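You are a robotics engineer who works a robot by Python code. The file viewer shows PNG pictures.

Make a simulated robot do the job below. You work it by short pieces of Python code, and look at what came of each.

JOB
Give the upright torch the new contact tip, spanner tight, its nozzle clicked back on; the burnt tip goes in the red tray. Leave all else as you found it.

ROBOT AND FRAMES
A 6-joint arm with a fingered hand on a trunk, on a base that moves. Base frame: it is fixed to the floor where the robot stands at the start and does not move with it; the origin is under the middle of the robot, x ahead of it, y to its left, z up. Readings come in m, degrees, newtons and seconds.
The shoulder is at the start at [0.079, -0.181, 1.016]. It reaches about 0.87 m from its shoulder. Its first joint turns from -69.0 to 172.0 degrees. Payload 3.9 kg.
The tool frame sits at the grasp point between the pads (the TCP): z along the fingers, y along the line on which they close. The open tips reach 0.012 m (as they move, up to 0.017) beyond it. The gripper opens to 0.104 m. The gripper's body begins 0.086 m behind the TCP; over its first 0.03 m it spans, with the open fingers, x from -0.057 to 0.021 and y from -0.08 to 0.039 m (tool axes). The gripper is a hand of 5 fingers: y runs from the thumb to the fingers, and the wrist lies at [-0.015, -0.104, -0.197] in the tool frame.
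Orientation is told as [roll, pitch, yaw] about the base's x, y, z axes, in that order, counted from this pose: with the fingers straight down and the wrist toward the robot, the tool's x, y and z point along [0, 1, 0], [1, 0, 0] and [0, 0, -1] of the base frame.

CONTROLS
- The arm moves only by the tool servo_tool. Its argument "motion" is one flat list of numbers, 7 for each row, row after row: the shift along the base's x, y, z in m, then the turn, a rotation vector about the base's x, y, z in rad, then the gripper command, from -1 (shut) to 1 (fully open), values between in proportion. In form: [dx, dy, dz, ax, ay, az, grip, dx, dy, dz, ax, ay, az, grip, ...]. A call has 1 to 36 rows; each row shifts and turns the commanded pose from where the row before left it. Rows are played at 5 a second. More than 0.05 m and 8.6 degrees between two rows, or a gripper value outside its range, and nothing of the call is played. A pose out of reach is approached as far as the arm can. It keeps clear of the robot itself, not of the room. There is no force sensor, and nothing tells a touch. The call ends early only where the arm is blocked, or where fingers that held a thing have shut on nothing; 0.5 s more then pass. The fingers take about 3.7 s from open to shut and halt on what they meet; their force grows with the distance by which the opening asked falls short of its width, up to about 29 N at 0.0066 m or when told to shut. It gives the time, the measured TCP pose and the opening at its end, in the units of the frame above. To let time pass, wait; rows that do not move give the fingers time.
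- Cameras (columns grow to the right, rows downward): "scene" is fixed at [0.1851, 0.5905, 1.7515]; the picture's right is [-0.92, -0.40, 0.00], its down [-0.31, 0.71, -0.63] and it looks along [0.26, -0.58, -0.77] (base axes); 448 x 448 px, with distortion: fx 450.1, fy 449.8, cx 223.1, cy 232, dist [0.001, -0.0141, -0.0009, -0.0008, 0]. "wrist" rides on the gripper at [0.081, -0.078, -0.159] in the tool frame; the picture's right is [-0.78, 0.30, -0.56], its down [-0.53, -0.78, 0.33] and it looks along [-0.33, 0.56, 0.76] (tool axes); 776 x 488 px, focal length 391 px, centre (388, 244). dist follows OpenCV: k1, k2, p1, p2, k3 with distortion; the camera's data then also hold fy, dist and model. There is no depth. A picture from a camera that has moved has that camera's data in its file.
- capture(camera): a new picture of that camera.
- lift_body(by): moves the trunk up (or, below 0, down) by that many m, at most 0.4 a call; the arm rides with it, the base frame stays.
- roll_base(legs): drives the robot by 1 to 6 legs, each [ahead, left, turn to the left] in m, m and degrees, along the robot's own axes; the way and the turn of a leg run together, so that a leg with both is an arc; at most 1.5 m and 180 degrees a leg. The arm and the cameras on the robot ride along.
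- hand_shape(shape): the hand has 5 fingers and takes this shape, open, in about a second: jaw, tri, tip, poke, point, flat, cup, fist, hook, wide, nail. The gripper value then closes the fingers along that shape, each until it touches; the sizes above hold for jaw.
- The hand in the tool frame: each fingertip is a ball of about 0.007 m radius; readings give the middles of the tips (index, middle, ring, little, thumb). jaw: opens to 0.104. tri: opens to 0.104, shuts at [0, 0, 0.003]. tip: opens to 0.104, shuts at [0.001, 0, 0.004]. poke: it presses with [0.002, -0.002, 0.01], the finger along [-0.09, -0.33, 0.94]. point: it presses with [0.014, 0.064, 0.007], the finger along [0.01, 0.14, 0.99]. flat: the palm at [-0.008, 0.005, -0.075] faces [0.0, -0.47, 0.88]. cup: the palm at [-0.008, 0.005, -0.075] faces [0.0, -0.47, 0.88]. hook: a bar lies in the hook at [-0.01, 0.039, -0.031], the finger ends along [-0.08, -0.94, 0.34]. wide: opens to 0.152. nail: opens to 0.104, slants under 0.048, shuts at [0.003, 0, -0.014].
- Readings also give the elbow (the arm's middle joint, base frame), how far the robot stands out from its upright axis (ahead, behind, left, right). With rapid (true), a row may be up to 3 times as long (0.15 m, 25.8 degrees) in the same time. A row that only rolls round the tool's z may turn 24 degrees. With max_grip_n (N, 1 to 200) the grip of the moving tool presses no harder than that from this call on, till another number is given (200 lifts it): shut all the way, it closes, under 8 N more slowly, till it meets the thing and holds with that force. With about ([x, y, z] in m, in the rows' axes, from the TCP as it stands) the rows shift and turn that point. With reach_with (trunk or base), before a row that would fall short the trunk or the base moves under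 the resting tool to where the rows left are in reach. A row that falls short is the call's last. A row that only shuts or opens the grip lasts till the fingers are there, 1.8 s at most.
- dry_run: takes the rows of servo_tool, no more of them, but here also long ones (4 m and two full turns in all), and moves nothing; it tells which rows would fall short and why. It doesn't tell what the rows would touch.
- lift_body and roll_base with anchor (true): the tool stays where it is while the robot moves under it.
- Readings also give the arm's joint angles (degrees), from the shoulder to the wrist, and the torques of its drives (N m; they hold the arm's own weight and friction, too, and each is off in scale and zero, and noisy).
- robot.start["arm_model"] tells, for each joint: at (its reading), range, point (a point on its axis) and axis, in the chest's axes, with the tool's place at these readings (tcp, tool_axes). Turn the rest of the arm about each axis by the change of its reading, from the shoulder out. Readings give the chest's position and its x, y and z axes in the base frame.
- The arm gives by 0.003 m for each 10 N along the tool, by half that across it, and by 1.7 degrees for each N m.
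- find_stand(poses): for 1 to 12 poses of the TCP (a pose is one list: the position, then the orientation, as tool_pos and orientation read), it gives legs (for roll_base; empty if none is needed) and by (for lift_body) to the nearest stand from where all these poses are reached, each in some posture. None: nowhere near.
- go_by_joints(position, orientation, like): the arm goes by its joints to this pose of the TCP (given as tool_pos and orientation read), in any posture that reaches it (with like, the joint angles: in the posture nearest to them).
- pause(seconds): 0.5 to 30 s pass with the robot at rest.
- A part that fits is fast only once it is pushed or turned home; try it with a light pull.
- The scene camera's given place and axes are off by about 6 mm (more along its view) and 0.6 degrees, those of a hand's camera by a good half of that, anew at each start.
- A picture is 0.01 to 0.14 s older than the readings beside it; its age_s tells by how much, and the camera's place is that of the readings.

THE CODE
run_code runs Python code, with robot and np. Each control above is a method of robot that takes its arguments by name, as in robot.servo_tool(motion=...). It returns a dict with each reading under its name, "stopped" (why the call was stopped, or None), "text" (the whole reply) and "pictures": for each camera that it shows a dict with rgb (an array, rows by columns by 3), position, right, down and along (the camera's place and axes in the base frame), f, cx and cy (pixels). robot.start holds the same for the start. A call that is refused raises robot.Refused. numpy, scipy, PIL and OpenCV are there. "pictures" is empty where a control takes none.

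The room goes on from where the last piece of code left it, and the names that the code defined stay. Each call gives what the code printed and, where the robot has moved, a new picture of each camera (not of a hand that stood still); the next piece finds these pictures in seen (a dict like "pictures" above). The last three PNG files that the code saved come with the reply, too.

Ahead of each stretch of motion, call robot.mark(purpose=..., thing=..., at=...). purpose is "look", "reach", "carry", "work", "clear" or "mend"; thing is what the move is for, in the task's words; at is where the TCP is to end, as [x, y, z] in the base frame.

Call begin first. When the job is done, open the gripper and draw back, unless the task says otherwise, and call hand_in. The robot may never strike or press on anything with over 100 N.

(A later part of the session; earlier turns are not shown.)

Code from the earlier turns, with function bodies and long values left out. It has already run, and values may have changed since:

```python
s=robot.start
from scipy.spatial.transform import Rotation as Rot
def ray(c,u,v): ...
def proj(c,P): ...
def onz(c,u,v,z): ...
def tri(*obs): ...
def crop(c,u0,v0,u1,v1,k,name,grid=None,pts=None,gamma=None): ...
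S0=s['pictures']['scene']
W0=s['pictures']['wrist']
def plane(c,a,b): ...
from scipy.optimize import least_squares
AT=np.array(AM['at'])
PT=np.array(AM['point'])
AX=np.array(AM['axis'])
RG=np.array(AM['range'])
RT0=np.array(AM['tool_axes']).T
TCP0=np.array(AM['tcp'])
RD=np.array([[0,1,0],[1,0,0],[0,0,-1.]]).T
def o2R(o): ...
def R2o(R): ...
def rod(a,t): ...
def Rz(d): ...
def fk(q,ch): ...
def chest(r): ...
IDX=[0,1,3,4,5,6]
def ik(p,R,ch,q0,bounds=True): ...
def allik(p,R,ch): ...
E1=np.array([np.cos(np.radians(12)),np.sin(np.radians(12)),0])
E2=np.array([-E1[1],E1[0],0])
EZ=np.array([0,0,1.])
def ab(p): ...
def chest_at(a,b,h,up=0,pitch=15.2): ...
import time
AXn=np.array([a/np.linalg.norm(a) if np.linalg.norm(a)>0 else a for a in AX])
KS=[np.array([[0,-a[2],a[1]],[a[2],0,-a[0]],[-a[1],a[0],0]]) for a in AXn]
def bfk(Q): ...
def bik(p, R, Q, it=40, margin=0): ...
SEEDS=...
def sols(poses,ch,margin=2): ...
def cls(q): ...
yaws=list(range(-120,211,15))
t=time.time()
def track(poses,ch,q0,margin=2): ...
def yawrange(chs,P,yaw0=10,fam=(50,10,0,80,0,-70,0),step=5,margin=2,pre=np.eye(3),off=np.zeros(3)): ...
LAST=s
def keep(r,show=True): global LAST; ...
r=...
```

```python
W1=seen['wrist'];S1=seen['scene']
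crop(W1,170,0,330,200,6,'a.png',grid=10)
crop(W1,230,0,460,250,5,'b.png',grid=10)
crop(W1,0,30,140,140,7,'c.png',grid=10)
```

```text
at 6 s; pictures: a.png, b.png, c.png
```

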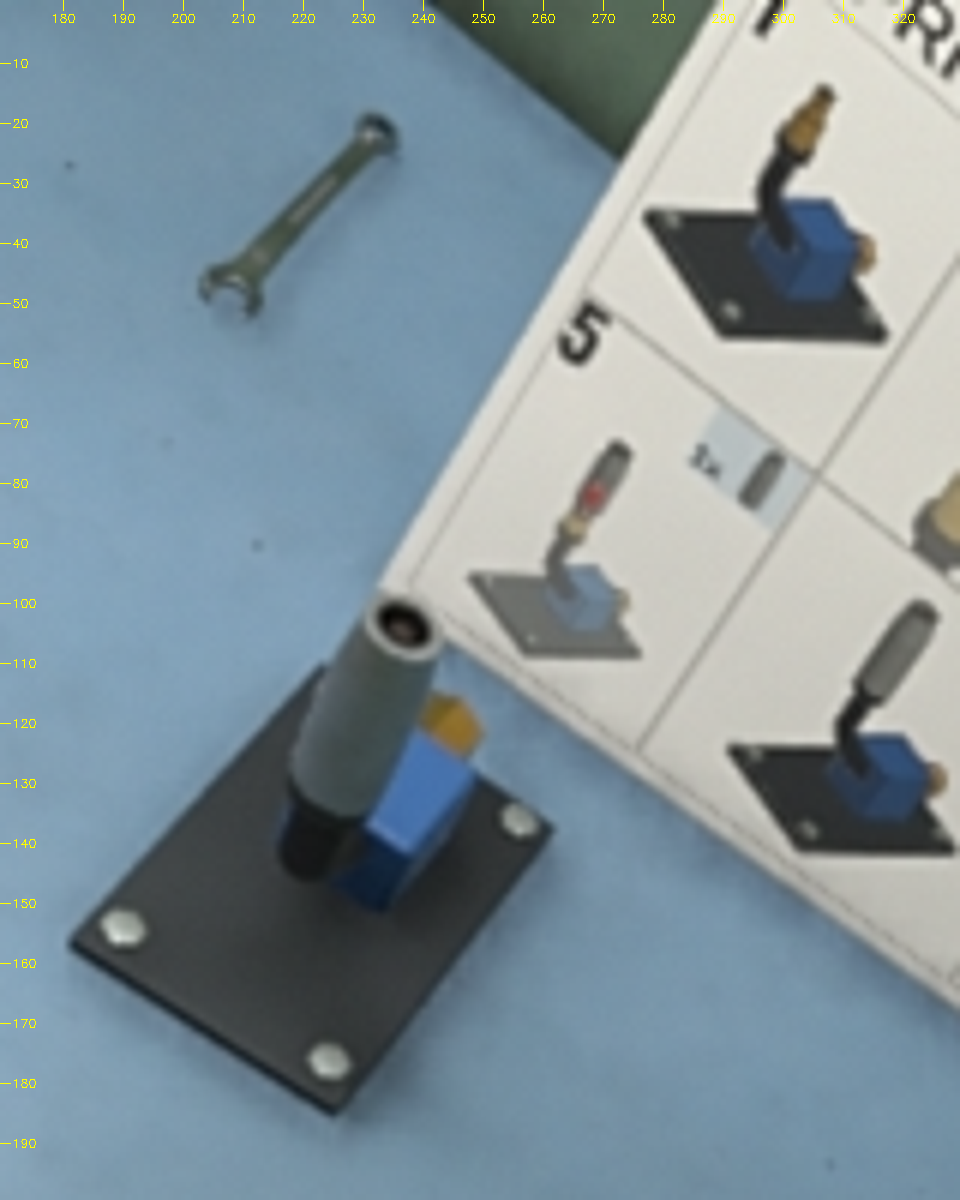

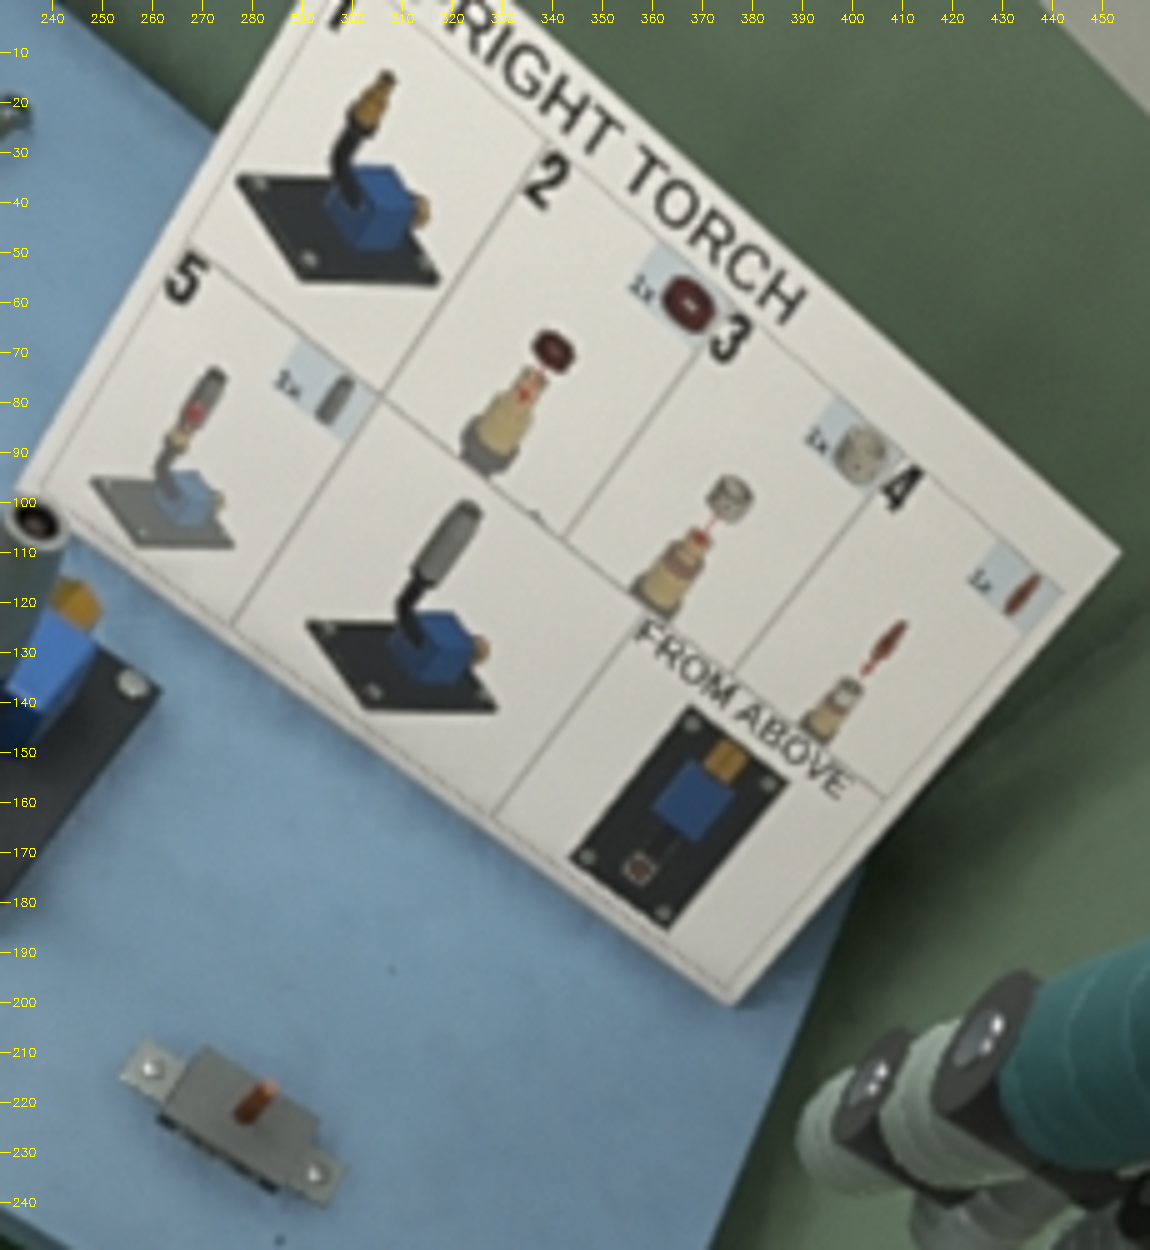

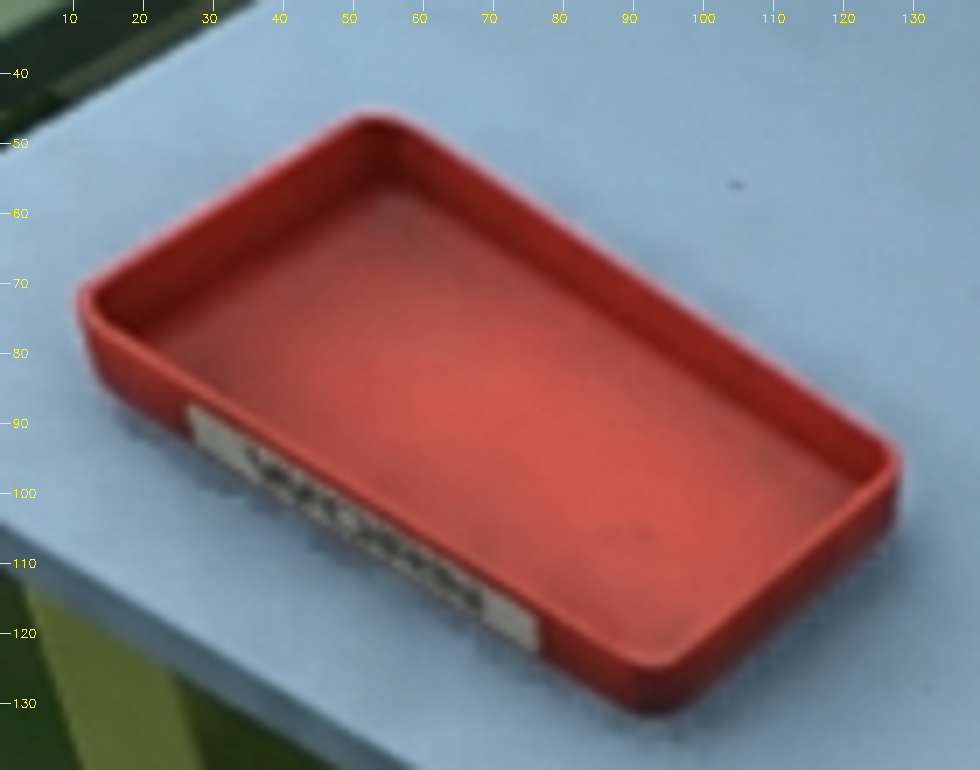

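```python
print('nozzle top',tri((S1,114.7,202.5),(W1,236.5,103.5)))
print('corner',tri((S0,216.5,160),(W0,321,115),(W1,346,309)))
print('speck',tri((S0,183.5,201),(W0,217,26),(W1,285.5,247.5)), tri((W0,217,26),(W1,285.5,247.5)))
print('speck',tri((S0,127.5,197),(W1,307.8,193.5)))
print('speck',tri((S0,50.5,280),(W1,212.3,90.3)))
print('speck',tri((S0,53.5,356.7),(W1,104.8,56)))
print('bolt',tri((S0,130.6,271),(W1,190,154)),tri((S0,140.8,246.3),(W1,224.4,176.2)))
print('newtip top',tri((S0,164.8,199.5),(W1,283.2,217)))
print('board',tri((S0,40,68.5),(W1,453.5,109.5)),tri((S0,113,153),(W1,376,200.5)))
for uv in [(208,48.5),(232,21.5)]: print(onz(W1,*uv,.84),ab(onz(W1,*uv,.84)))
ch=chest(LAST)
print(ab(ch[0]))
print(yawrange([(ch[0]+d*E1,ch[1]) for d in [0,.04,.08,.12,.16]],[.69,.05,.985]))
```

```text
nozzle top (array([0.656 , 0.085 , 1.0488]), [0.0044, 0.0044])
corner (array([ 0.6164, -0.3477,  0.8322]), [0.0042, 0.0029, 0.0045])
speck (array([ 0.626 , -0.1495,  0.8385]), [0.0056, 0.0036, 0.0049]) (array([ 0.6155, -0.1511,  0.8477]), [0.0016, 0.0016])
speck (array([ 0.7806, -0.1034,  0.8332]), [0.0045, 0.0045])
speck (array([0.8011, 0.2124, 0.8376]), [0.0052, 0.0052])
speck (array([0.6728, 0.369 , 0.8386]), [0.0054, 0.0054])
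bolt (array([0.6317, 0.119 , 0.8514]), [0.0051, 0.0051]) (array([0.6483, 0.0434, 0.8506]), [0.0048, 0.0048])
newtip top (array([ 0.6571, -0.1032,  0.8764]), [0.0041, 0.0041])
board (array([ 1.0659, -0.21  ,  1.104 ]), [0.0009, 0.0009]) (array([ 0.92  , -0.2447,  0.8357]), [0.0024, 0.0024])
[0.8729 0.2972 0.84  ] [0.9157 0.1092 0.84  ]
[0.994  0.3321 0.84  ] [1.0413 0.1182 0.84  ]
[0.0254 0.1639 1.3344]
(array([[ -85.,   80.],
       [-105.,  100.],
       [-100.,  105.],
       [ -90.,  100.],
       [ -85.,  100.]]), array([[ 37.7219,   4.0826,   0.    ,  74.8746,   2.9269, -75.6335,   0.8786],
       [ 30.6474,   4.7493,   0.    ,  86.9956,   3.5197, -80.6685,   1.6103],
       [ 24.0826,   5.576 ,   0.    ,  97.5975,   4.2057, -84.6808,   2.5121],
       [ 17.7198,   6.6182,   0.    , 107.1736,   5.0028, -87.8485,   3.6546],
       [ 11.3325,   7.9552,   0.    , 115.985 ,   5.9213, -90.1939,   5.1279]]))
at 6 s; pictures: none, as the robot has not moved
```

```python
T=np.array([.655,.084,1.048])
for db in [-.06,-.03,0,.03,.06,.1]:
    r,Q=yawrange([(ch[0]+d*E1+db*E2,ch[1]) for d in [-.04,-.02,0,.02,.04,.08,.12,.16]],[.655,.084,1.035])
    print(db,' | '.join('%4d %4d'%tuple(x) for x in r))
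for z in [.96,.97,.98]: print(z,proj(S1,[.656,.085,z]),proj(W1,[.656,.085,z]))
print(proj(S1,[.656,.085,1.0488]),proj(W1,[.656,.085,1.0488]))
def interp(p0,R0,p1,R1,n):
    rv=Rot.from_matrix(R1@R0.T).as_rotvec()
    return [(np.array(p0)+(np.array(p1)-p0)*i/n,Rot.from_rotvec(rv*i/n).as_matrix()@R0) for i in range(1,n+1)]
def pose(r=None):
    r=r or LAST
    return np.array(r['tool_pos']),o2R(r['orientation'])
p0,R0=pose()
for (q,e) in track(interp(p0,R0,[.655,.084,1.12],o2R([0,0,12]),14),ch,LAST['joint angles']):
    print(q.round(0),round(e,4),ab(fk(q,ch)[2][3]))
```

```text
-0.06  -75   90 |  -85  100 |  -95  115 |  -95  110 |  -85   95 |  -10   85 |    0   80 |   10   70
-0.03  -80   90 |  -90  100 | -100  110 |  -95  105 |  -85   95 |  -80   85 |  -25   85 |  -10   85
0  -80   85 |  -90   95 | -100  105 |  -95  110 |  -85   95 |  -80   90 |  -75   85 |  -75   90
0.03  -80   80 |  -90   90 | -105  100 | -100  115 |  -90   95 |  -80   90 |  -75   90 |  -75   95
0.06  -80   75 |  -95   85 | -105   95 | -115  110 |  -90   95 |  -80   90 |  -75   90 |  -70   95
0.1  -80   70 |  -90   80 | -105   90 | -115  100 |  -95  100 |  -85   90 |  -75   95 |  -65  100
0.96 [123.4178 230.5236] [225.9834 130.0815]
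0.97 [122.6587 227.7117] [227.2764 127.1558]
0.98 [121.8879 224.8566] [228.5961 124.1694]
[116.2459 203.9589] [238.474  101.8176]
[  74.   94.    0.  125.  117. -113.   40.] 0.2672 [ 0.0506 -0.3437  1.3706]
[ 56. 112.   0. 129. 116. -93.  33.] 0.1141 [-0.0182 -0.3216  1.4283]
[  62.   92.    0.  133.  109. -107.   45.] 0.3486 [ 0.0707 -0.3444  1.3665]
[ 48.  99.   0. 135. 103. -92.  45.] 0.1083 [ 0.0475 -0.3407  1.3912]
[ 37. 103.   0. 137.  99. -81.  45.] 0.0124 [ 0.0433 -0.3358  1.4136]
[ 25. 112.   0. 137.  96. -65.  48.] 0.0 [ 0.0398 -0.3197  1.4623]
[ 12. 124.   0. 136.  93. -49.  52.] 0.0 [ 0.057  -0.2878  1.5229]
[  1. 133.   0. 134.  88. -36.  60.] 0.0 [ 0.093  -0.2563  1.5607]
[ -9. 140.   0. 131.  80. -27.  69.] 0.0 [ 0.1356 -0.2276  1.5796]
[-18. 145.   0. 127.  71. -20.  81.] 0.005 [ 0.1785 -0.2033  1.5835]
[-26. 145.   0. 121.  60. -15.  94.] 0.0993 [ 0.213  -0.2033  1.5648]
[-34. 145.   0. 114.  48. -11. 108.] 0.1984 [ 0.2425 -0.2032  1.5428]
[-42. 145.   0. 107.  35.  -7. 124.] 0.3125 [ 0.2674 -0.2032  1.5186]
[-49. 145.   0.  98.  20.  -4. 142.] 0.4455 [ 0.2882 -0.2032  1.4927]
at 6 s; pictures: none, as the robot has not moved
```

```python
QD=np.array([55,4,0,75,3,-90,1.])
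def ik1(p,R,ch=None,q0=QD):
    cp,cR=ch or chest(LAST)
    q,e=bik((cR.T@(np.array(p)-cp))[None],(cR.T@R)[None],np.array(q0,float)[None],it=80,margin=1)
    return q[0].round(1),round(e[0],4)
for p in [(.62,.075,1.15),(.63,.075,1.13),(.655,.084,1.12),(.655,.084,1.08),(.655,.084,1.01),(.58,.17,.875),(.60,-.02,.875),(.72,.25,.875),(.657,-.103,.87),(.575,.32,.87)]:
    for y in [12,40]:
        print(p,y,*ik1(p,o2R([0,0,y])))
```

```text
(0.62, 0.075, 1.15) 12 [  44.1   -0.8    0.   100.3   -0.9 -107.3   -0.1] 0.0
(0.62, 0.075, 1.15) 40 [  45.7    8.4    0.    98.8   26.2 -109.5  -15.5] 0.0
(0.63, 0.075, 1.13) 12 [  42.7   -0.4    0.    97.8   -0.4 -103.5   -0. ] 0.0
(0.63, 0.075, 1.13) 40 [  44.6    8.4    0.    96.    25.6 -105.9  -17.2] 0.0
(0.655, 0.084, 1.12) 12 [ 44.9  -0.9   0.   90.6  -1.  -98.5   0. ] 0.0
(0.655, 0.084, 1.12) 40 [  47.3    6.8    0.    88.2   23.5 -101.4  -19.8] 0.0
(0.655, 0.084, 1.08) 12 [ 40.6  -0.9   0.   89.7  -0.9 -93.3   0.1] 0.0
(0.655, 0.084, 1.08) 40 [ 43.2   6.7   0.   87.2  23.2 -96.7 -21.3] 0.0
(0.655, 0.084, 1.01) 12 [ 34.5  -0.9   0.   85.9  -0.9 -83.4   0.1] 0.0
(0.655, 0.084, 1.01) 40 [ 37.5   6.4   0.   83.3  22.8 -87.5 -24.5] 0.0
(0.58, 0.17, 0.875) 12 [ 18.3 -15.2   0.   82.3 -16.1 -63.9   2.3] 0.0
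(0.58, 0.17, 0.875) 40 [ 21.2  -8.1   0.   83.5   8.9 -71.6 -27.5] 0.0
(0.6, -0.02, 0.875) 12 [ 14.9  13.2   0.   88.2  13.3 -66.2  -0.4] 0.0
(0.6, -0.02, 0.875) 40 [ 18.9  20.    0.   83.7  38.1 -70.9 -31.2] 0.0
(0.72, 0.25, 0.875) 12 [ 59.5 -13.1   0.    8.9 -20.9 -33.8  22.6] 0.104
(0.72, 0.25, 0.875) 40 [ 51.   -9.2   0.   33.7   7.1 -50.4 -23.4] 0.0975
(0.657, -0.103, 0.87) 12 [ 25.7  22.3   0.   68.4  25.7 -58.9  -9.3] 0.0
(0.657, -0.103, 0.87) 40 [ 34.1  26.3   0.   56.2  47.8 -66.2 -47.2] 0.0
(0.575, 0.32, 0.87) 12 [ 25.7 -22.    0.   60.9 -36.7 -54.1  17.3] 0.3878
(0.575, 0.32, 0.87) 40 [ 28.4 -22.    0.   64.2  -9.3 -59.4 -20.4] 0.1309
at 6 s; pictures: none, as the robot has not moved
```

```python
robot.mark(purpose='reach',thing='nozzle of the upright torch',at=[.655,.084,1.015])
r=keep(robot.hand_shape(shape='tri'));print(r['fingertips'])
r=keep(robot.go_by_joints(position=[.635,.078,1.12],orientation=[0,0,12],like=[43,0,0,96,0,-101,0]));print(r['text'])
```

```text
stopped: None | t 7.1 pos [0.2882, -0.1852, 1.4697] ori [0.0, -0.1, 12.1] w 0.1023 q [64.0, 117.4, 0.0, 119.9, 126.1, -101.0, 26.6]
[[0.0077, 0.0578, 0.0023], [-0.0085, 0.0588, 0.0039], [-0.0248, -0.0073, -0.0529], [-0.0352, -0.009, -0.0549], [0.001, -0.0589, 0.0017]]
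stopped: None | t 12.9 pos [0.6355, 0.0776, 1.1206] ori [0.1, -0.2, 11.9] w 0.1021 q [41.7, -0.8, 0.0, 97.8, -0.9, -102.1, 0.1]
time: 12.9
tool_pos: [0.6355, 0.0776, 1.1206]
orientation: [0.1, -0.2, 11.9]
width: 0.1021
shape: tri
fingertips: [[0.0077, 0.0578, 0.0023], [-0.0085, 0.0588, 0.0039], [-0.0247, -0.007, -0.055], [-0.0354, -0.0081, -0.0616], [0.0001, -0.0597, 0.0018]]
joint angles: [41.7, -0.8, 0.0, 97.8, -0.9, -102.1, 0.1]
joint torques: [17.37, -0.02, -0.11, 5.13, -0.6, 0.72, 0.0]
elbow: [0.3052, 0.0567, 1.1059]
trunk travel left (down, up): [-0.438, 0.019]
robot x, y, heading: [0.0215, 0.1735, 12.2]
stands out: [0.655, 0.304, 0.294, 0.289]
chest position: [-0.0057, 0.1684, 1.3353]
chest axes: [[0.9777, 0.2102, -0.0028], [-0.2101, 0.9777, 0.002], [0.0032, -0.0013, 1.0]]
at 13 s; pictures: scene, wrist
```

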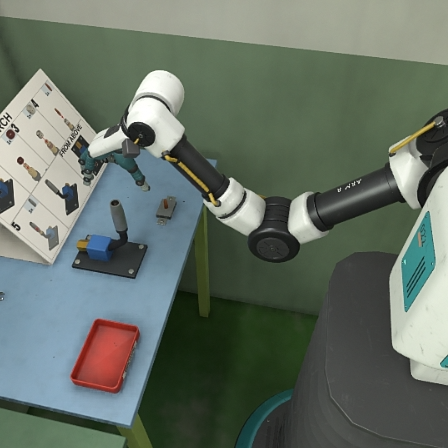

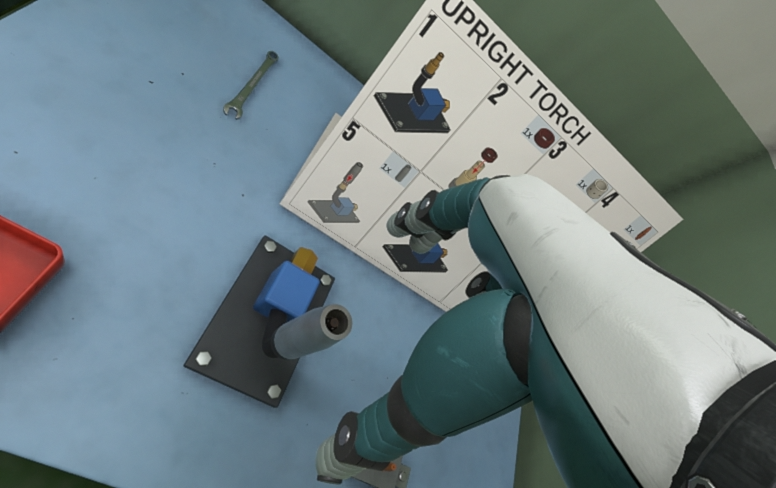

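```python
VIEWS={}
def snap(name,n=6,cam='wrist'):
    acc=[]
    for i in range(n):
        r=robot.capture(camera=cam);c=r['pictures'][cam];acc.append(c['rgb'].astype(float))
    c=dict(c);c['flt']=np.mean(acc,0);c['rgb']=c['flt'].round().astype(np.uint8);c['read']={k:v for k,v in LAST.items() if k!='pictures'}
    c['noise']=float(np.std(acc,0).mean())
    VIEWS[name]=c;return c
t=time.time(); W2=snap('W2'); print(time.time()-t, W2['noise'])
print({k:v for k,v in W2.items() if k not in('rgb','flt','read')})
print(robot.capture(camera='wrist').keys())
crop(W2,255,270,375,380,9,'a.png',grid=10,gamma=.8)
crop(W2,210,40,290,130,11,'b.png',grid=10,gamma=.8)
crop(W2,0,0,400,488,3,'c.png',grid=20)
```

```text
2.366314172744751 1.8288289055209446
{'position': array([0.5415, 0.1405, 1.2786]), 'right': array([ 0.4482, -0.701 ,  0.5547]), 'down': array([-0.6487, -0.682 , -0.3377]), 'along': array([ 0.6151, -0.2085, -0.7604]), 'f': 391.0, 'cx': 388.0, 'cy': 244.0, 'age_s': 0.115, 'noise': 1.8288289055209446}
dict_keys(['stopped', 'text', 'taken', 'pictures'])
at 13 s; pictures: a.png, b.png, c.png
```

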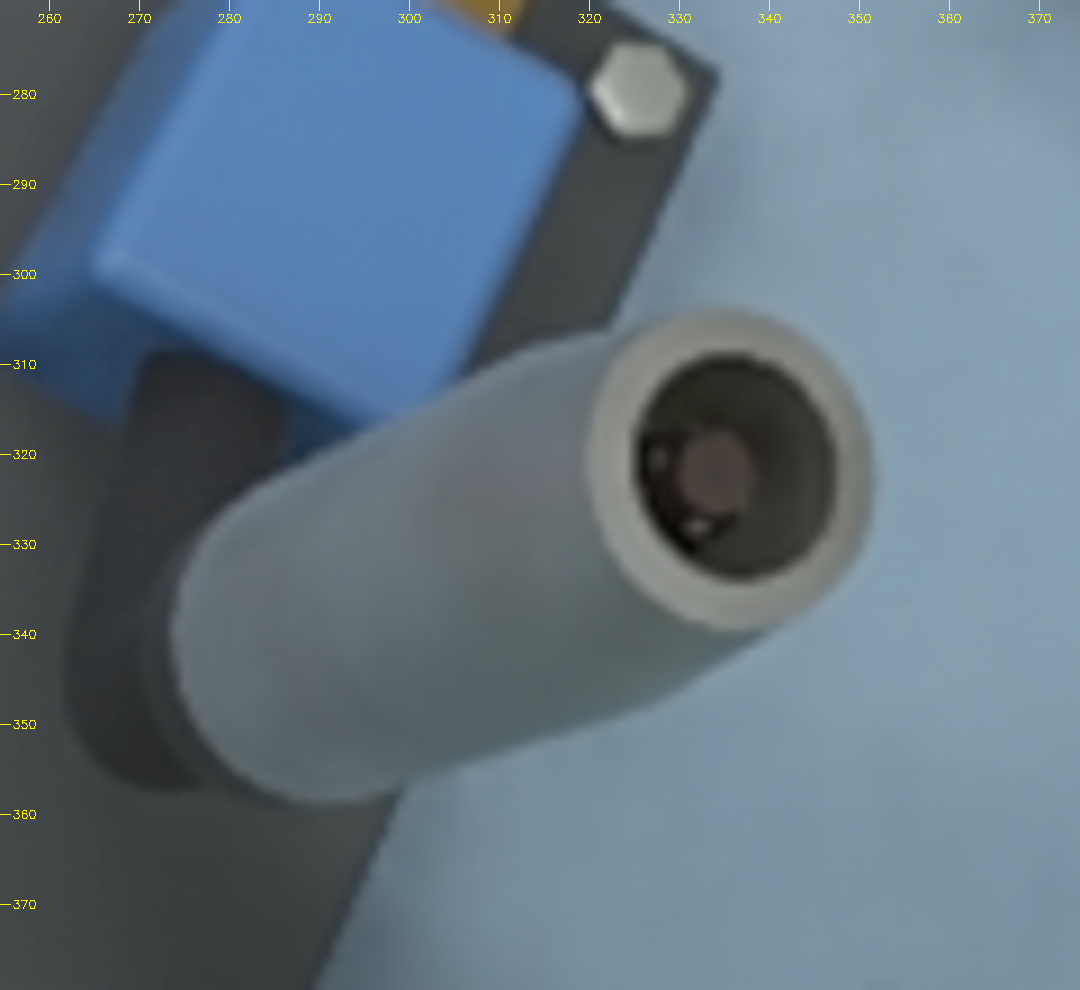

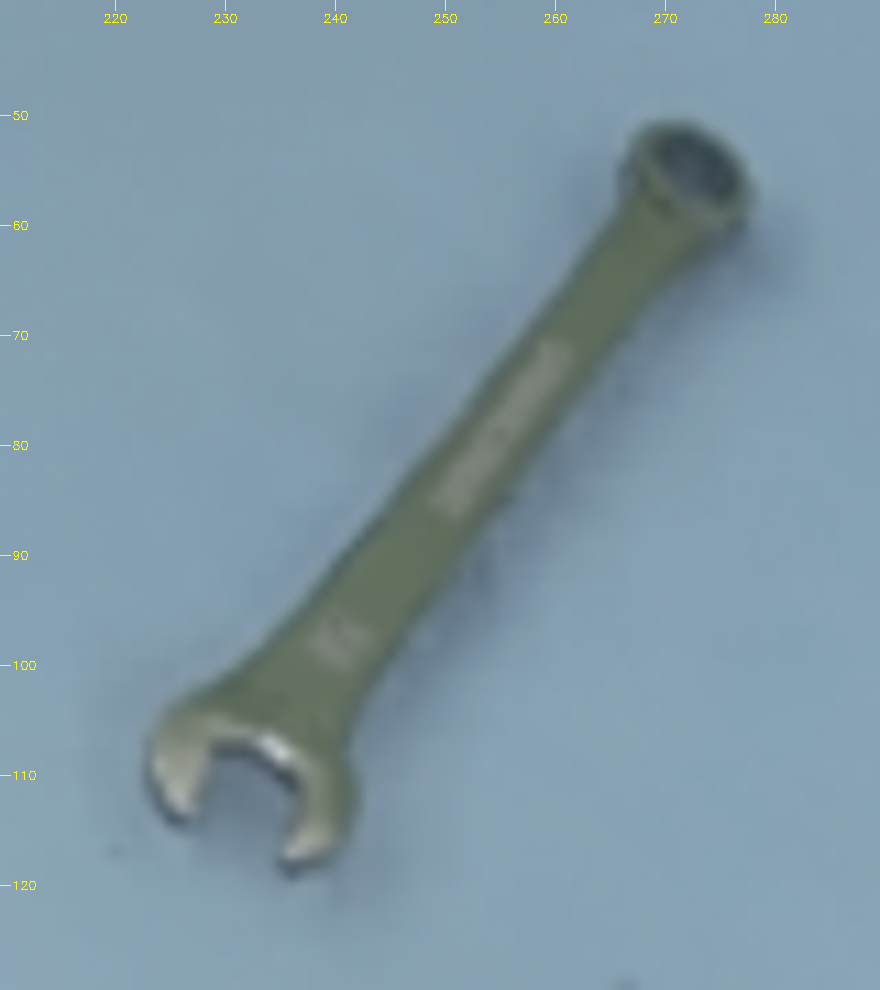

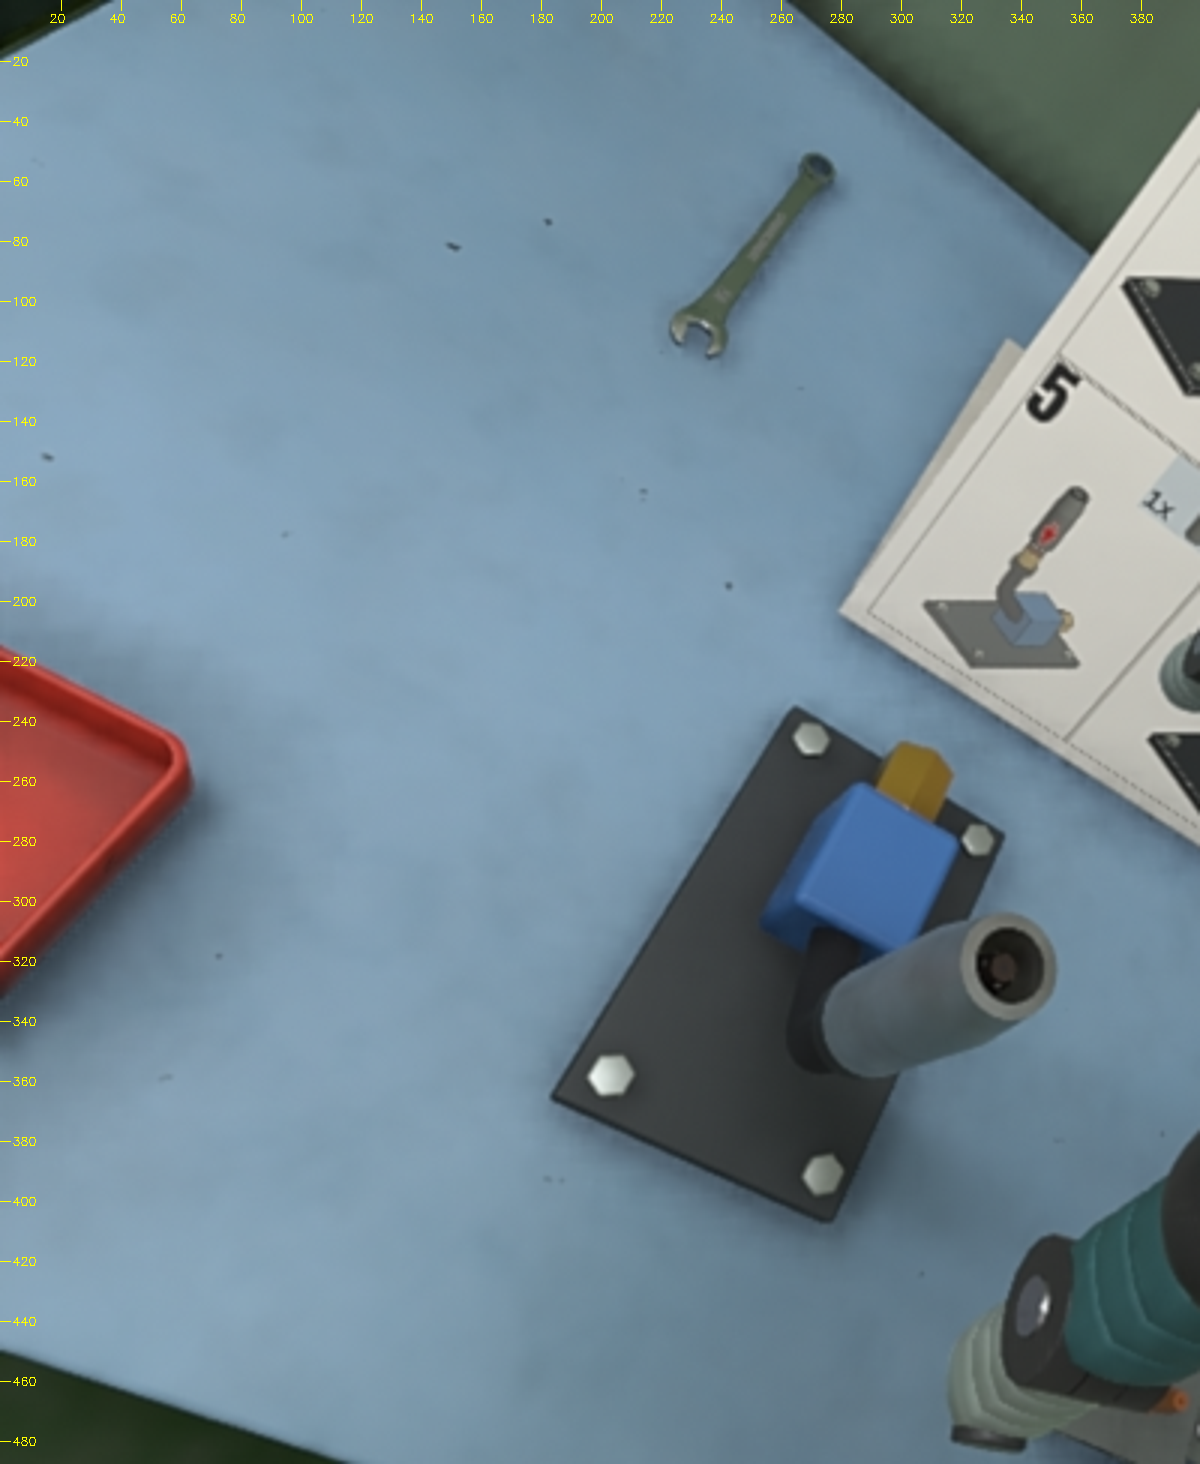

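```python
from scipy import ndimage as ndi
VIEWS['W0']=W0;VIEWS['W1']=W1
S2=snap('S2',cam='scene');VIEWS.pop('S2')
Sa=dict(S0);Sa['rgb']=((S0['rgb'].astype(float)+S1['rgb'])/2).astype(np.uint8);VIEWS['S']=Sa
def gray(c):
    if 'g' not in c: c['g']=(c['flt'] if 'flt' in c else c['rgb'].astype(float)).mean(2)
    return c['g']
def blob(c,u,v,r=3,sg=1.0,sign=-1):
    g=gray(c);key=('dog',sg)
    if key not in c: c[key]=ndi.gaussian_filter(g,sg)-ndi.gaussian_filter(g,sg*2.5)
    d=sign*c[key];u=int(round(u));v=int(round(v))
    if u-r<2 or v-r<2 or u+r>g.shape[1]-3 or v+r>g.shape[0]-3: return None
    w=d[v-r:v+r+1,u-r:u+r+1];j,i=np.unravel_index(w.argmax(),w.shape);x=u-r+i;y=v-r+j
    if i in(0,2*r) or j in (0,2*r): return None
    dx=(d[y,x-1]-d[y,x+1])/2/(d[y,x-1]+d[y,x+1]-2*d[y,x]);dy=(d[y-1,x]-d[y+1,x])/2/(d[y-1,x]+d[y+1,x]-2*d[y,x])
    return x+dx,y+dy,d[y,x]
OBS={'S':dict(k1=(183.5,201),k2=(192.2,170.5),k3=(127.5,197),k4=(50.5,280),k5=(53.5,356.7),k6=(36,295)),
 'W0':dict(k1=(217,26),k2=(294.4,69.3)),
 'W1':dict(k1=(285.5,247.5),k3=(307.8,193.5),k4=(212.3,90.3),k5=(104.8,56),k7=(181,27),k6=(197.4,73.3),k2=(333,276)),
 'W2':dict(k4=(242.5,195),k5=(15.5,152),k6=(214,163),k7=(182,73.5),k8=(150.6,82),k9=(72.5,318),k3=(387,377.5),k10=(182,392.7),k11=(94.6,177.7),k12=(306.7,424.5))}
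for vn in OBS:
    for k,uv in list(OBS[vn].items()):
        b=blob(VIEWS[vn],*uv);print(vn,k,uv,None if b is None else np.round(b,2))
        if b is None: OBS[vn].pop(k)
        else: OBS[vn][k]=b[:2]
OBS['S'].update(b1=(130.6,271),b2=(140.8,246.3),b3=(76.9,261),top=(114.7,202.5),cn=(216.5,160),bd=(40,68))
OBS['W0'].update(cn=(321.5,114.7))
OBS['W1'].update(b1=(190,154),b2=(224.4,176.2),b4=(256,136.2),top=(236.5,103.7),bd=(453.8,109.5))
OBS['W2'].update(b1=(203.2,357.7),b2=(273.8,391),b3=(270.2,246),b4=(325.4,279.6),top=(335.9,321.5),bd=(683,219))
def camR(c):
    U,_,Vt=np.linalg.svd(np.array([c['right'],c['down'],c['along']]).T);return U@Vt
def adj(c,*ds):
    R=camR(c);p=np.array(c['position'],float)
    for d in ds:
        p=p+R@d[:3];R=R@Rot.from_rotvec(d[3:]).as_matrix()
    o=dict(c);o.update(position=p,right=R[:,0],down=R[:,1],along=R[:,2]);return o
# nominal hand-eye
pp,RR=pose(W2['read']);print(RR.T@(W2['position']-pp),RR.T@camR(W2))
pp,RR=pose(s);print(RR.T@(W0['position']-pp),RR.T@camR(W0))
```

```text
S k1 (183.5, 201) [183.38 200.99  11.69]
S k2 (192.2, 170.5) [192.07 170.66   3.69]
S k3 (127.5, 197) [127.63 196.95   5.54]
S k4 (50.5, 280) [ 50.58 279.9    5.22]
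S k5 (53.5, 356.7) [ 53.41 356.84   6.67]
S k6 (36, 295) [ 36.23 294.85   2.86]
W0 k1 (217, 26) [216.99  26.29  18.55]
W0 k2 (294.4, 69.3) [294.28  69.33   8.45]
W1 k1 (285.5, 247.5) [285.45 247.78   9.56]
W1 k3 (307.8, 193.5) [307.96 193.6    3.82]
W1 k4 (212.3, 90.3) [212.44  90.37   5.39]
W1 k5 (104.8, 56) [104.71  56.01   6.28]
W1 k7 (181, 27) [181.05  27.23   6.4 ]
W1 k6 (197.4, 73.3) [197.24  73.46   2.84]
W1 k2 (333, 276) [332.94 274.24   5.78]
W2 k4 (242.5, 195) [242.45 194.82  17.3 ]
W2 k5 (15.5, 152) [ 15.4  151.93  22.31]
W2 k6 (214, 163) [214.04 163.29  10.09]
W2 k7 (182, 73.5) [182.27  73.52  16.86]
W2 k8 (150.6, 82) [150.83  81.93  25.57]
W2 k9 (72.5, 318) [ 72.53 318.2    8.06]
W2 k3 (387, 377.5) [386.99 377.57   4.35]
W2 k10 (182, 392.7) [182.06 392.62   6.45]
W2 k11 (94.6, 177.7) [ 94.62 177.7    7.08]
W2 k12 (306.7, 424.5) [306.77 424.2    4.1 ]
[ 0.0812 -0.0785 -0.1581] [[-0.7774 -0.5342 -0.3322]
 [ 0.2959 -0.7766  0.5562]
 [-0.5551  0.3341  0.7618]]
[ 0.08   -0.0774 -0.1595] [[-0.7752 -0.5348 -0.3364]
 [ 0.2963 -0.778   0.5541]
 [-0.558   0.3298  0.7615]]
at 13 s; pictures: none, as the robot has not moved
```

```python
from scipy.sparse import lil_matrix
CAM={};LM={}
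def ba(sp=.0004,sr=.1,verbose=True):
    global HE,ZT
    vs=list(OBS);cnt={}
    for v in vs:
        for k in OBS[v]: cnt[k]=cnt.get(k,0)+1
    ls=[k for k in cnt if cnt[k]>1 or k[0]=='k']
    L0=[]
    for k in ls:
        ob=[(VIEWS[v],*OBS[v][k]) for v in vs if k in OBS[v]]
        L0.append(LM[k] if k in LM else (onz(*ob[-1],.836) if k[0]=='k' else tri(*ob)[0]))
    nv=len(vs);x0=np.r_[np.zeros(6),.836,np.zeros(6*nv),np.ravel(L0)]
    li={k:i for i,k in enumerate(ls)};isk=np.array([k[0]=='k' for k in ls])
    lite={v:{a:VIEWS[v][a] for a in('position','right','down','along','f','cx','cy','fy','dist') if a in VIEWS[v]} for v in vs}
    dat={v:([li[k] for k in OBS[v] if k in li],np.array([OBS[v][k] for k in OBS[v] if k in li]).reshape(-1,2),np.array([.15 if k[0]=='k' else .35 for k in OBS[v] if k in li])) for v in vs}
    def cams(x): return {v:(adj(lite[v],x[7+6*i:13+6*i]) if v=='S' else adj(lite[v],x[7+6*i:13+6*i],x[:6])) for i,v in enumerate(vs)}
    def f(x):
        L=x[7+6*nv:].reshape(-1,3);C=cams(x)
        r=[x[:3]/.003,x[3:6]/np.radians(.35),(L[isk,2]-x[6])/1e-4]
        for i,v in enumerate(vs):
            d=x[7+6*i:13+6*i]
            r+=[d[:3]/(.007 if v=='S' else sp),d[3:]/np.radians(.6 if v=='S' else sr)]
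            ii,uv,sg=dat[v]
            if len(ii): r.append(((proj(C[v],L[ii])-uv)/sg[:,None]).ravel())
        return np.concatenate(r)
    o=least_squares(f,x0,x_scale=.001,loss='soft_l1',f_scale=2,max_nfev=60)
    x=o.x;HE=x[:6];ZT=x[6];L=x[7+6*nv:].reshape(-1,3);C=cams(x)
    sd=np.sqrt(np.diag(np.linalg.inv(o.jac.T@o.jac)))
    for k in ls: LM[k]=L[li[k]]
    for v in vs:
        CAM[v]=dict(VIEWS[v]);CAM[v].update(C[v])
    if verbose:
        print('cost',round(o.cost,1),'n',len(o.fun)-len(x),'HE mm',HE[:3]*1e3,'deg',np.degrees(HE[3:]),'sd',sd[:3]*1e3,'zt',round(ZT,4),round(sd[6],4))
        for i,v in list(enumerate(vs))[-6:]:
            ii,uv,sg=dat[v];e=np.linalg.norm(proj(C[v],L[ii])-uv,axis=1) if len(ii) else np.zeros(1)
            print(v,len(ii),(x[7+6*i:10+6*i]*1e3).round(2),np.degrees(x[10+6*i:13+6*i]).round(2),'med',np.median(e).round(2),[(ls[j],round(float(a),1)) for j,a in zip(ii,e) if a>.8])
        for k in ls:
            if k[0]!='k': print(k,LM[k],(sd[7+6*nv+3*li[k]:][:3]*1e3).round(1))
ba()
```

```text
cost 408.0 n 40 HE mm [-0.5657  0.3932  0.3647] deg [-0.1401 -0.0459  0.4563] sd [2.773  2.7977 2.7691] zt 0.8499 0.0031
S 12 [-0.29 -3.65 -2.  ] [-0.05  0.83  0.18] med 0.15 [('k3', 4.8)]
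W0 3 [-0.02  0.01 -0.01] [-0.   -0.01  0.01] med 0.05 []
W1 12 [0.08 0.06 0.09] [-0.07 -0.03  0.12] med 0.29 [('k3', 7.1)]
W2 16 [-0.07 -0.06 -0.08] [ 0.06  0.04 -0.09] med 0.07 [('k3', 16.5)]
b1 [0.6203 0.1139 0.864 ] [3.2 3.  3.3]
b2 [0.6351 0.0394 0.8645] [3.3 3.  3.3]
b3 [0.7538 0.1405 0.8637] [3.5 3.1 3.8]
top [0.6451 0.0797 1.0575] [3.  2.9 3.1]
cn [ 0.5982 -0.3458  0.8485] [4.2 3.2 3.4]
bd [ 1.0413 -0.2124  1.1149] [3.8 3.5 3.5]
b4 [0.7685 0.0663 0.8638] [3.5 3.1 3.7]
at 13 s; pictures: none, as the robot has not moved
```

```python
OBS['W2']['k13']=OBS['W2'].pop('k3');LM.clear();ba()
pp,RR=pose()
ft=np.array(LAST['fingertips'])@RR.T+pp
crop(S2,70,140,170,250,10,'a.png',grid=10,pts=proj(CAM['S'],ft))
crop(W2,300,180,500,488,4,'b.png',grid=10,pts=proj(CAM['W2'],ft))
```

```text
cost 9.2 n 38 HE mm [-0.1815  0.0259  0.0912] deg [-0.0896  0.0356  0.4975] sd [2.7384 2.7816 2.7573] zt 0.8513 0.0031
S 12 [ 1.21 -0.37 -0.8 ] [0.18 0.68 0.25] med 0.13 []
W0 3 [ 0.   -0.02 -0.02] [ 0.03 -0.    0.01] med 0.06 []
W1 12 [0.09 0.03 0.05] [-0.06 -0.03  0.04] med 0.11 []
W2 16 [-0.1  -0.01 -0.02] [ 0.02  0.04 -0.02] med 0.02 []
b1 [0.621  0.1139 0.8654] [3.2 2.9 3.2]
b2 [0.6357 0.0395 0.866 ] [3.2 3.  3.2]
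b3 [0.7542 0.1403 0.8654] [3.4 3.  3.7]
top [0.6454 0.0797 1.0584] [3.  2.9 3. ]
cn [ 0.6001 -0.3462  0.8497] [4.1 3.1 3.3]
bd [ 1.042  -0.2131  1.1161] [3.7 3.5 3.4]
b4 [0.7689 0.0662 0.8653] [3.5 3.1 3.6]
at 13 s; pictures: a.png, b.png
```

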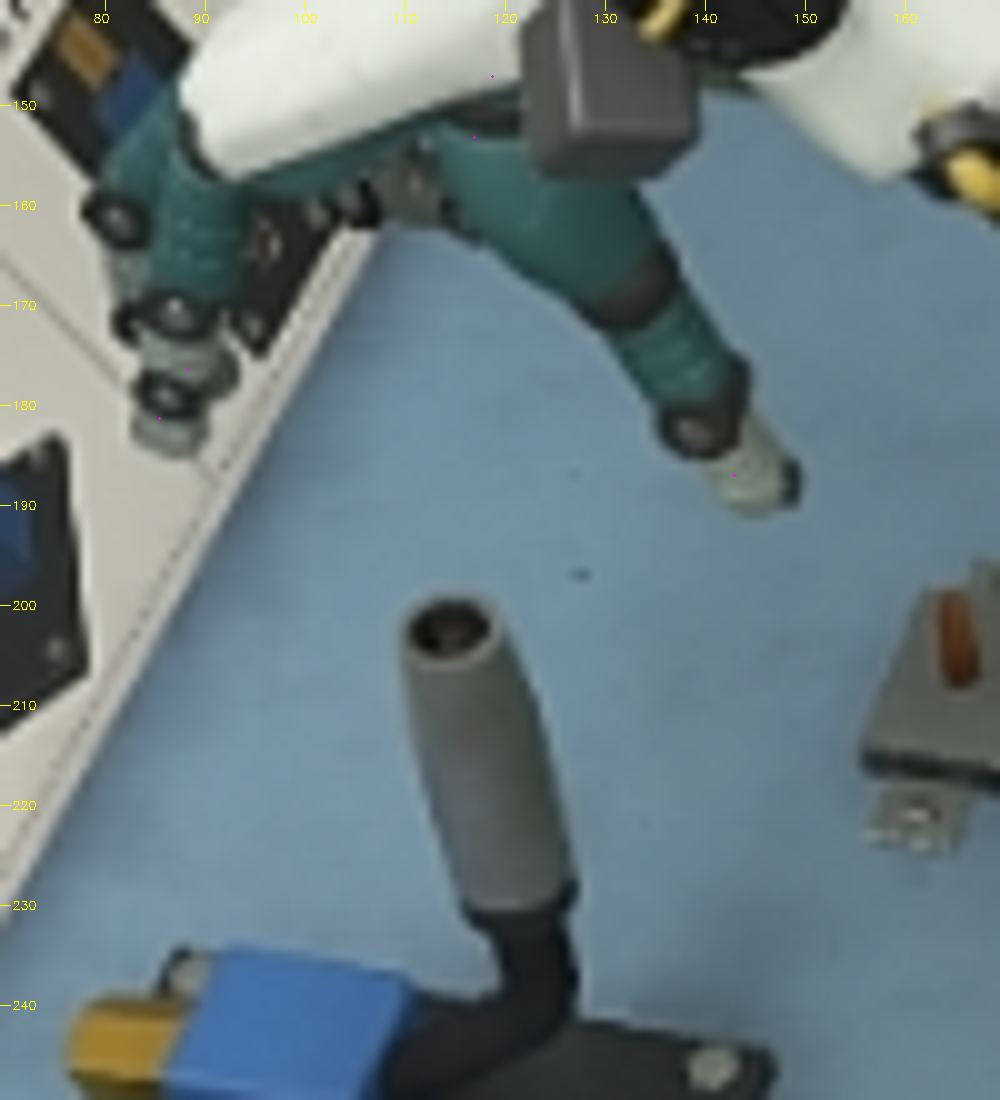

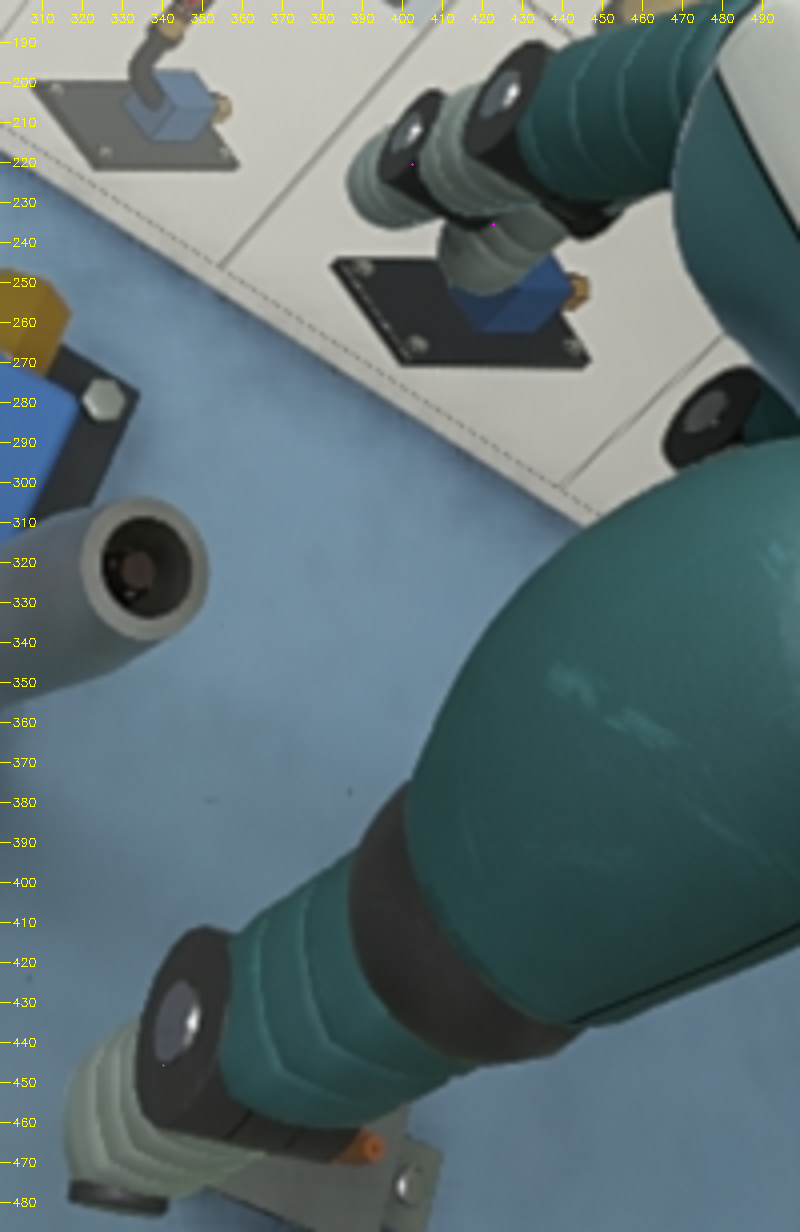

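```python
CMD=[np.array([.635,.078,1.12]),o2R([0,0,12])];GR=1.0
def gw(w): return float(np.clip(w/.104*2-1,-1,1))
def plan(wps,step=.03,rot=7.5,start=None,g0=None):
    # wps: (p,R,grip[,step[,rot]]) ; returns list of (p,R,g)
    p,R=start or CMD;g=GR if g0 is None else g0;out=[]
    for w in wps:
        p1=p if w[0] is None else np.array(w[0],float)
        R1=R if w[1] is None else (o2R([0,0,w[1]]) if np.isscalar(w[1]) else w[1])
        g1=g if len(w)<3 or w[2] is None else w[2]
        st=w[3] if len(w)>3 else step;ro=w[4] if len(w)>4 else rot
        n=max(1,int(np.ceil(max(np.linalg.norm(p1-p)/st,np.degrees(Rot.from_matrix(R1@R.T).magnitude())/ro)-1e-6)))
        for i,(a,b) in enumerate(interp(p,R,p1,R1,n)): out.append((a,b,g1))
        p,R,g=p1,R1,g1
    return out
def rows_of(path):
    p,R=CMD;rows=[]
    for a,b,g in path:
        rows.append([*(a-p),*Rot.from_matrix(b@R.T).as_rotvec(),g]);p,R=a,b
    return [float(x) for x in np.ravel(rows)]
def play(path,**kw):
    global GR
    for i in range(0,len(path),36):
        pa=path[i:i+36]
        r=keep(robot.servo_tool(motion=rows_of(pa),**kw))
        CMD[0],CMD[1],GR=pa[-1]
        if r['stopped']: print(r['text']);break
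    p,R=pose(r);print('   off cmd mm',((p-CMD[0])*1e3).round(1),'deg',np.degrees(Rot.from_matrix(R@CMD[1].T).as_rotvec()).round(2))
    return r
def go(*wps,step=.03,rot=7.5,**kw): return play(plan(wps,step,rot),**kw)
def dry(path): print(robot.dry_run(motion=rows_of(path))['text'])
def P(a,b,z): return a*E1+b*E2+z*EZ
for y in [20,30,45]: print(ik1(P(.68,-.165,.89),o2R([0,0,y])),ik1(P(.66,-.165,.89),o2R([0,0,y])))
r=go(([.648,.081,1.078],45,gw(.06)));print(r['text'])
```

```text
(array([ 36.4,  13.9,   0. ,  59.1,  21.6, -60.4, -17.2]), np.float64(0.0)) (array([ 31.6,  14.8,   0. ,  66.8,  22.1, -63. , -15.3]), np.float64(0.0))
(array([ 39. ,  15.6,   0. ,  55.4,  30. , -62.5, -30.3]), np.float64(0.0)) (array([ 33.8,  16.7,   0. ,  63.8,  30.6, -65. , -27.8]), np.float64(0.0))
(array([ 45.8,  17.4,   0. ,  44.6,  40. , -66.3, -50.8]), np.float64(0.0)) (array([ 39.1,  18.6,   0. ,  55.7,  40.7, -69.4, -46.8]), np.float64(0.0001))
stopped: None | t 14.3 pos [0.6472, 0.0822, 1.0774] ori [0.1, 0.2, 44.9] w 0.0581 q [42.1, 8.2, 0.0, 89.7, 27.2, -99.0, -24.3]
   off cmd mm [-0.8  1.2 -0.6] deg [-0.07  0.21 -0.1 ]
time: 14.3
tool_pos: [0.6472, 0.0822, 1.0774]
orientation: [0.1, 0.2, 44.9]
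width: 0.0581
shape: tri
fingertips: [[0.0088, 0.0358, 0.0039], [-0.0084, 0.0365, 0.0037], [-0.0247, -0.007, -0.055], [-0.0375, -0.0089, -0.062], [0.0001, -0.0359, 0.0027]]
joint angles: [42.1, 8.2, 0.0, 89.7, 27.2, -99.0, -24.3]
joint torques: [17.59, 2.15, -0.05, 6.35, -0.34, 0.77, 0.05]
elbow: [0.3167, 0.0058, 1.1131]
joints allow a turn about the tool's z of: [140.0, -70.0]
trunk travel left (down, up): [-0.438, 0.019]
robot x, y, heading: [0.0215, 0.1735, 12.2]
stands out: [0.66, 0.304, 0.294, 0.339]
chest position: [-0.005, 0.1683, 1.335]
chest axes: [[0.9777, 0.2101, -0.0032], [-0.2101, 0.9777, 0.0025], [0.0037, -0.0017, 1.0]]
at 14 s; pictures: scene, wrist
```

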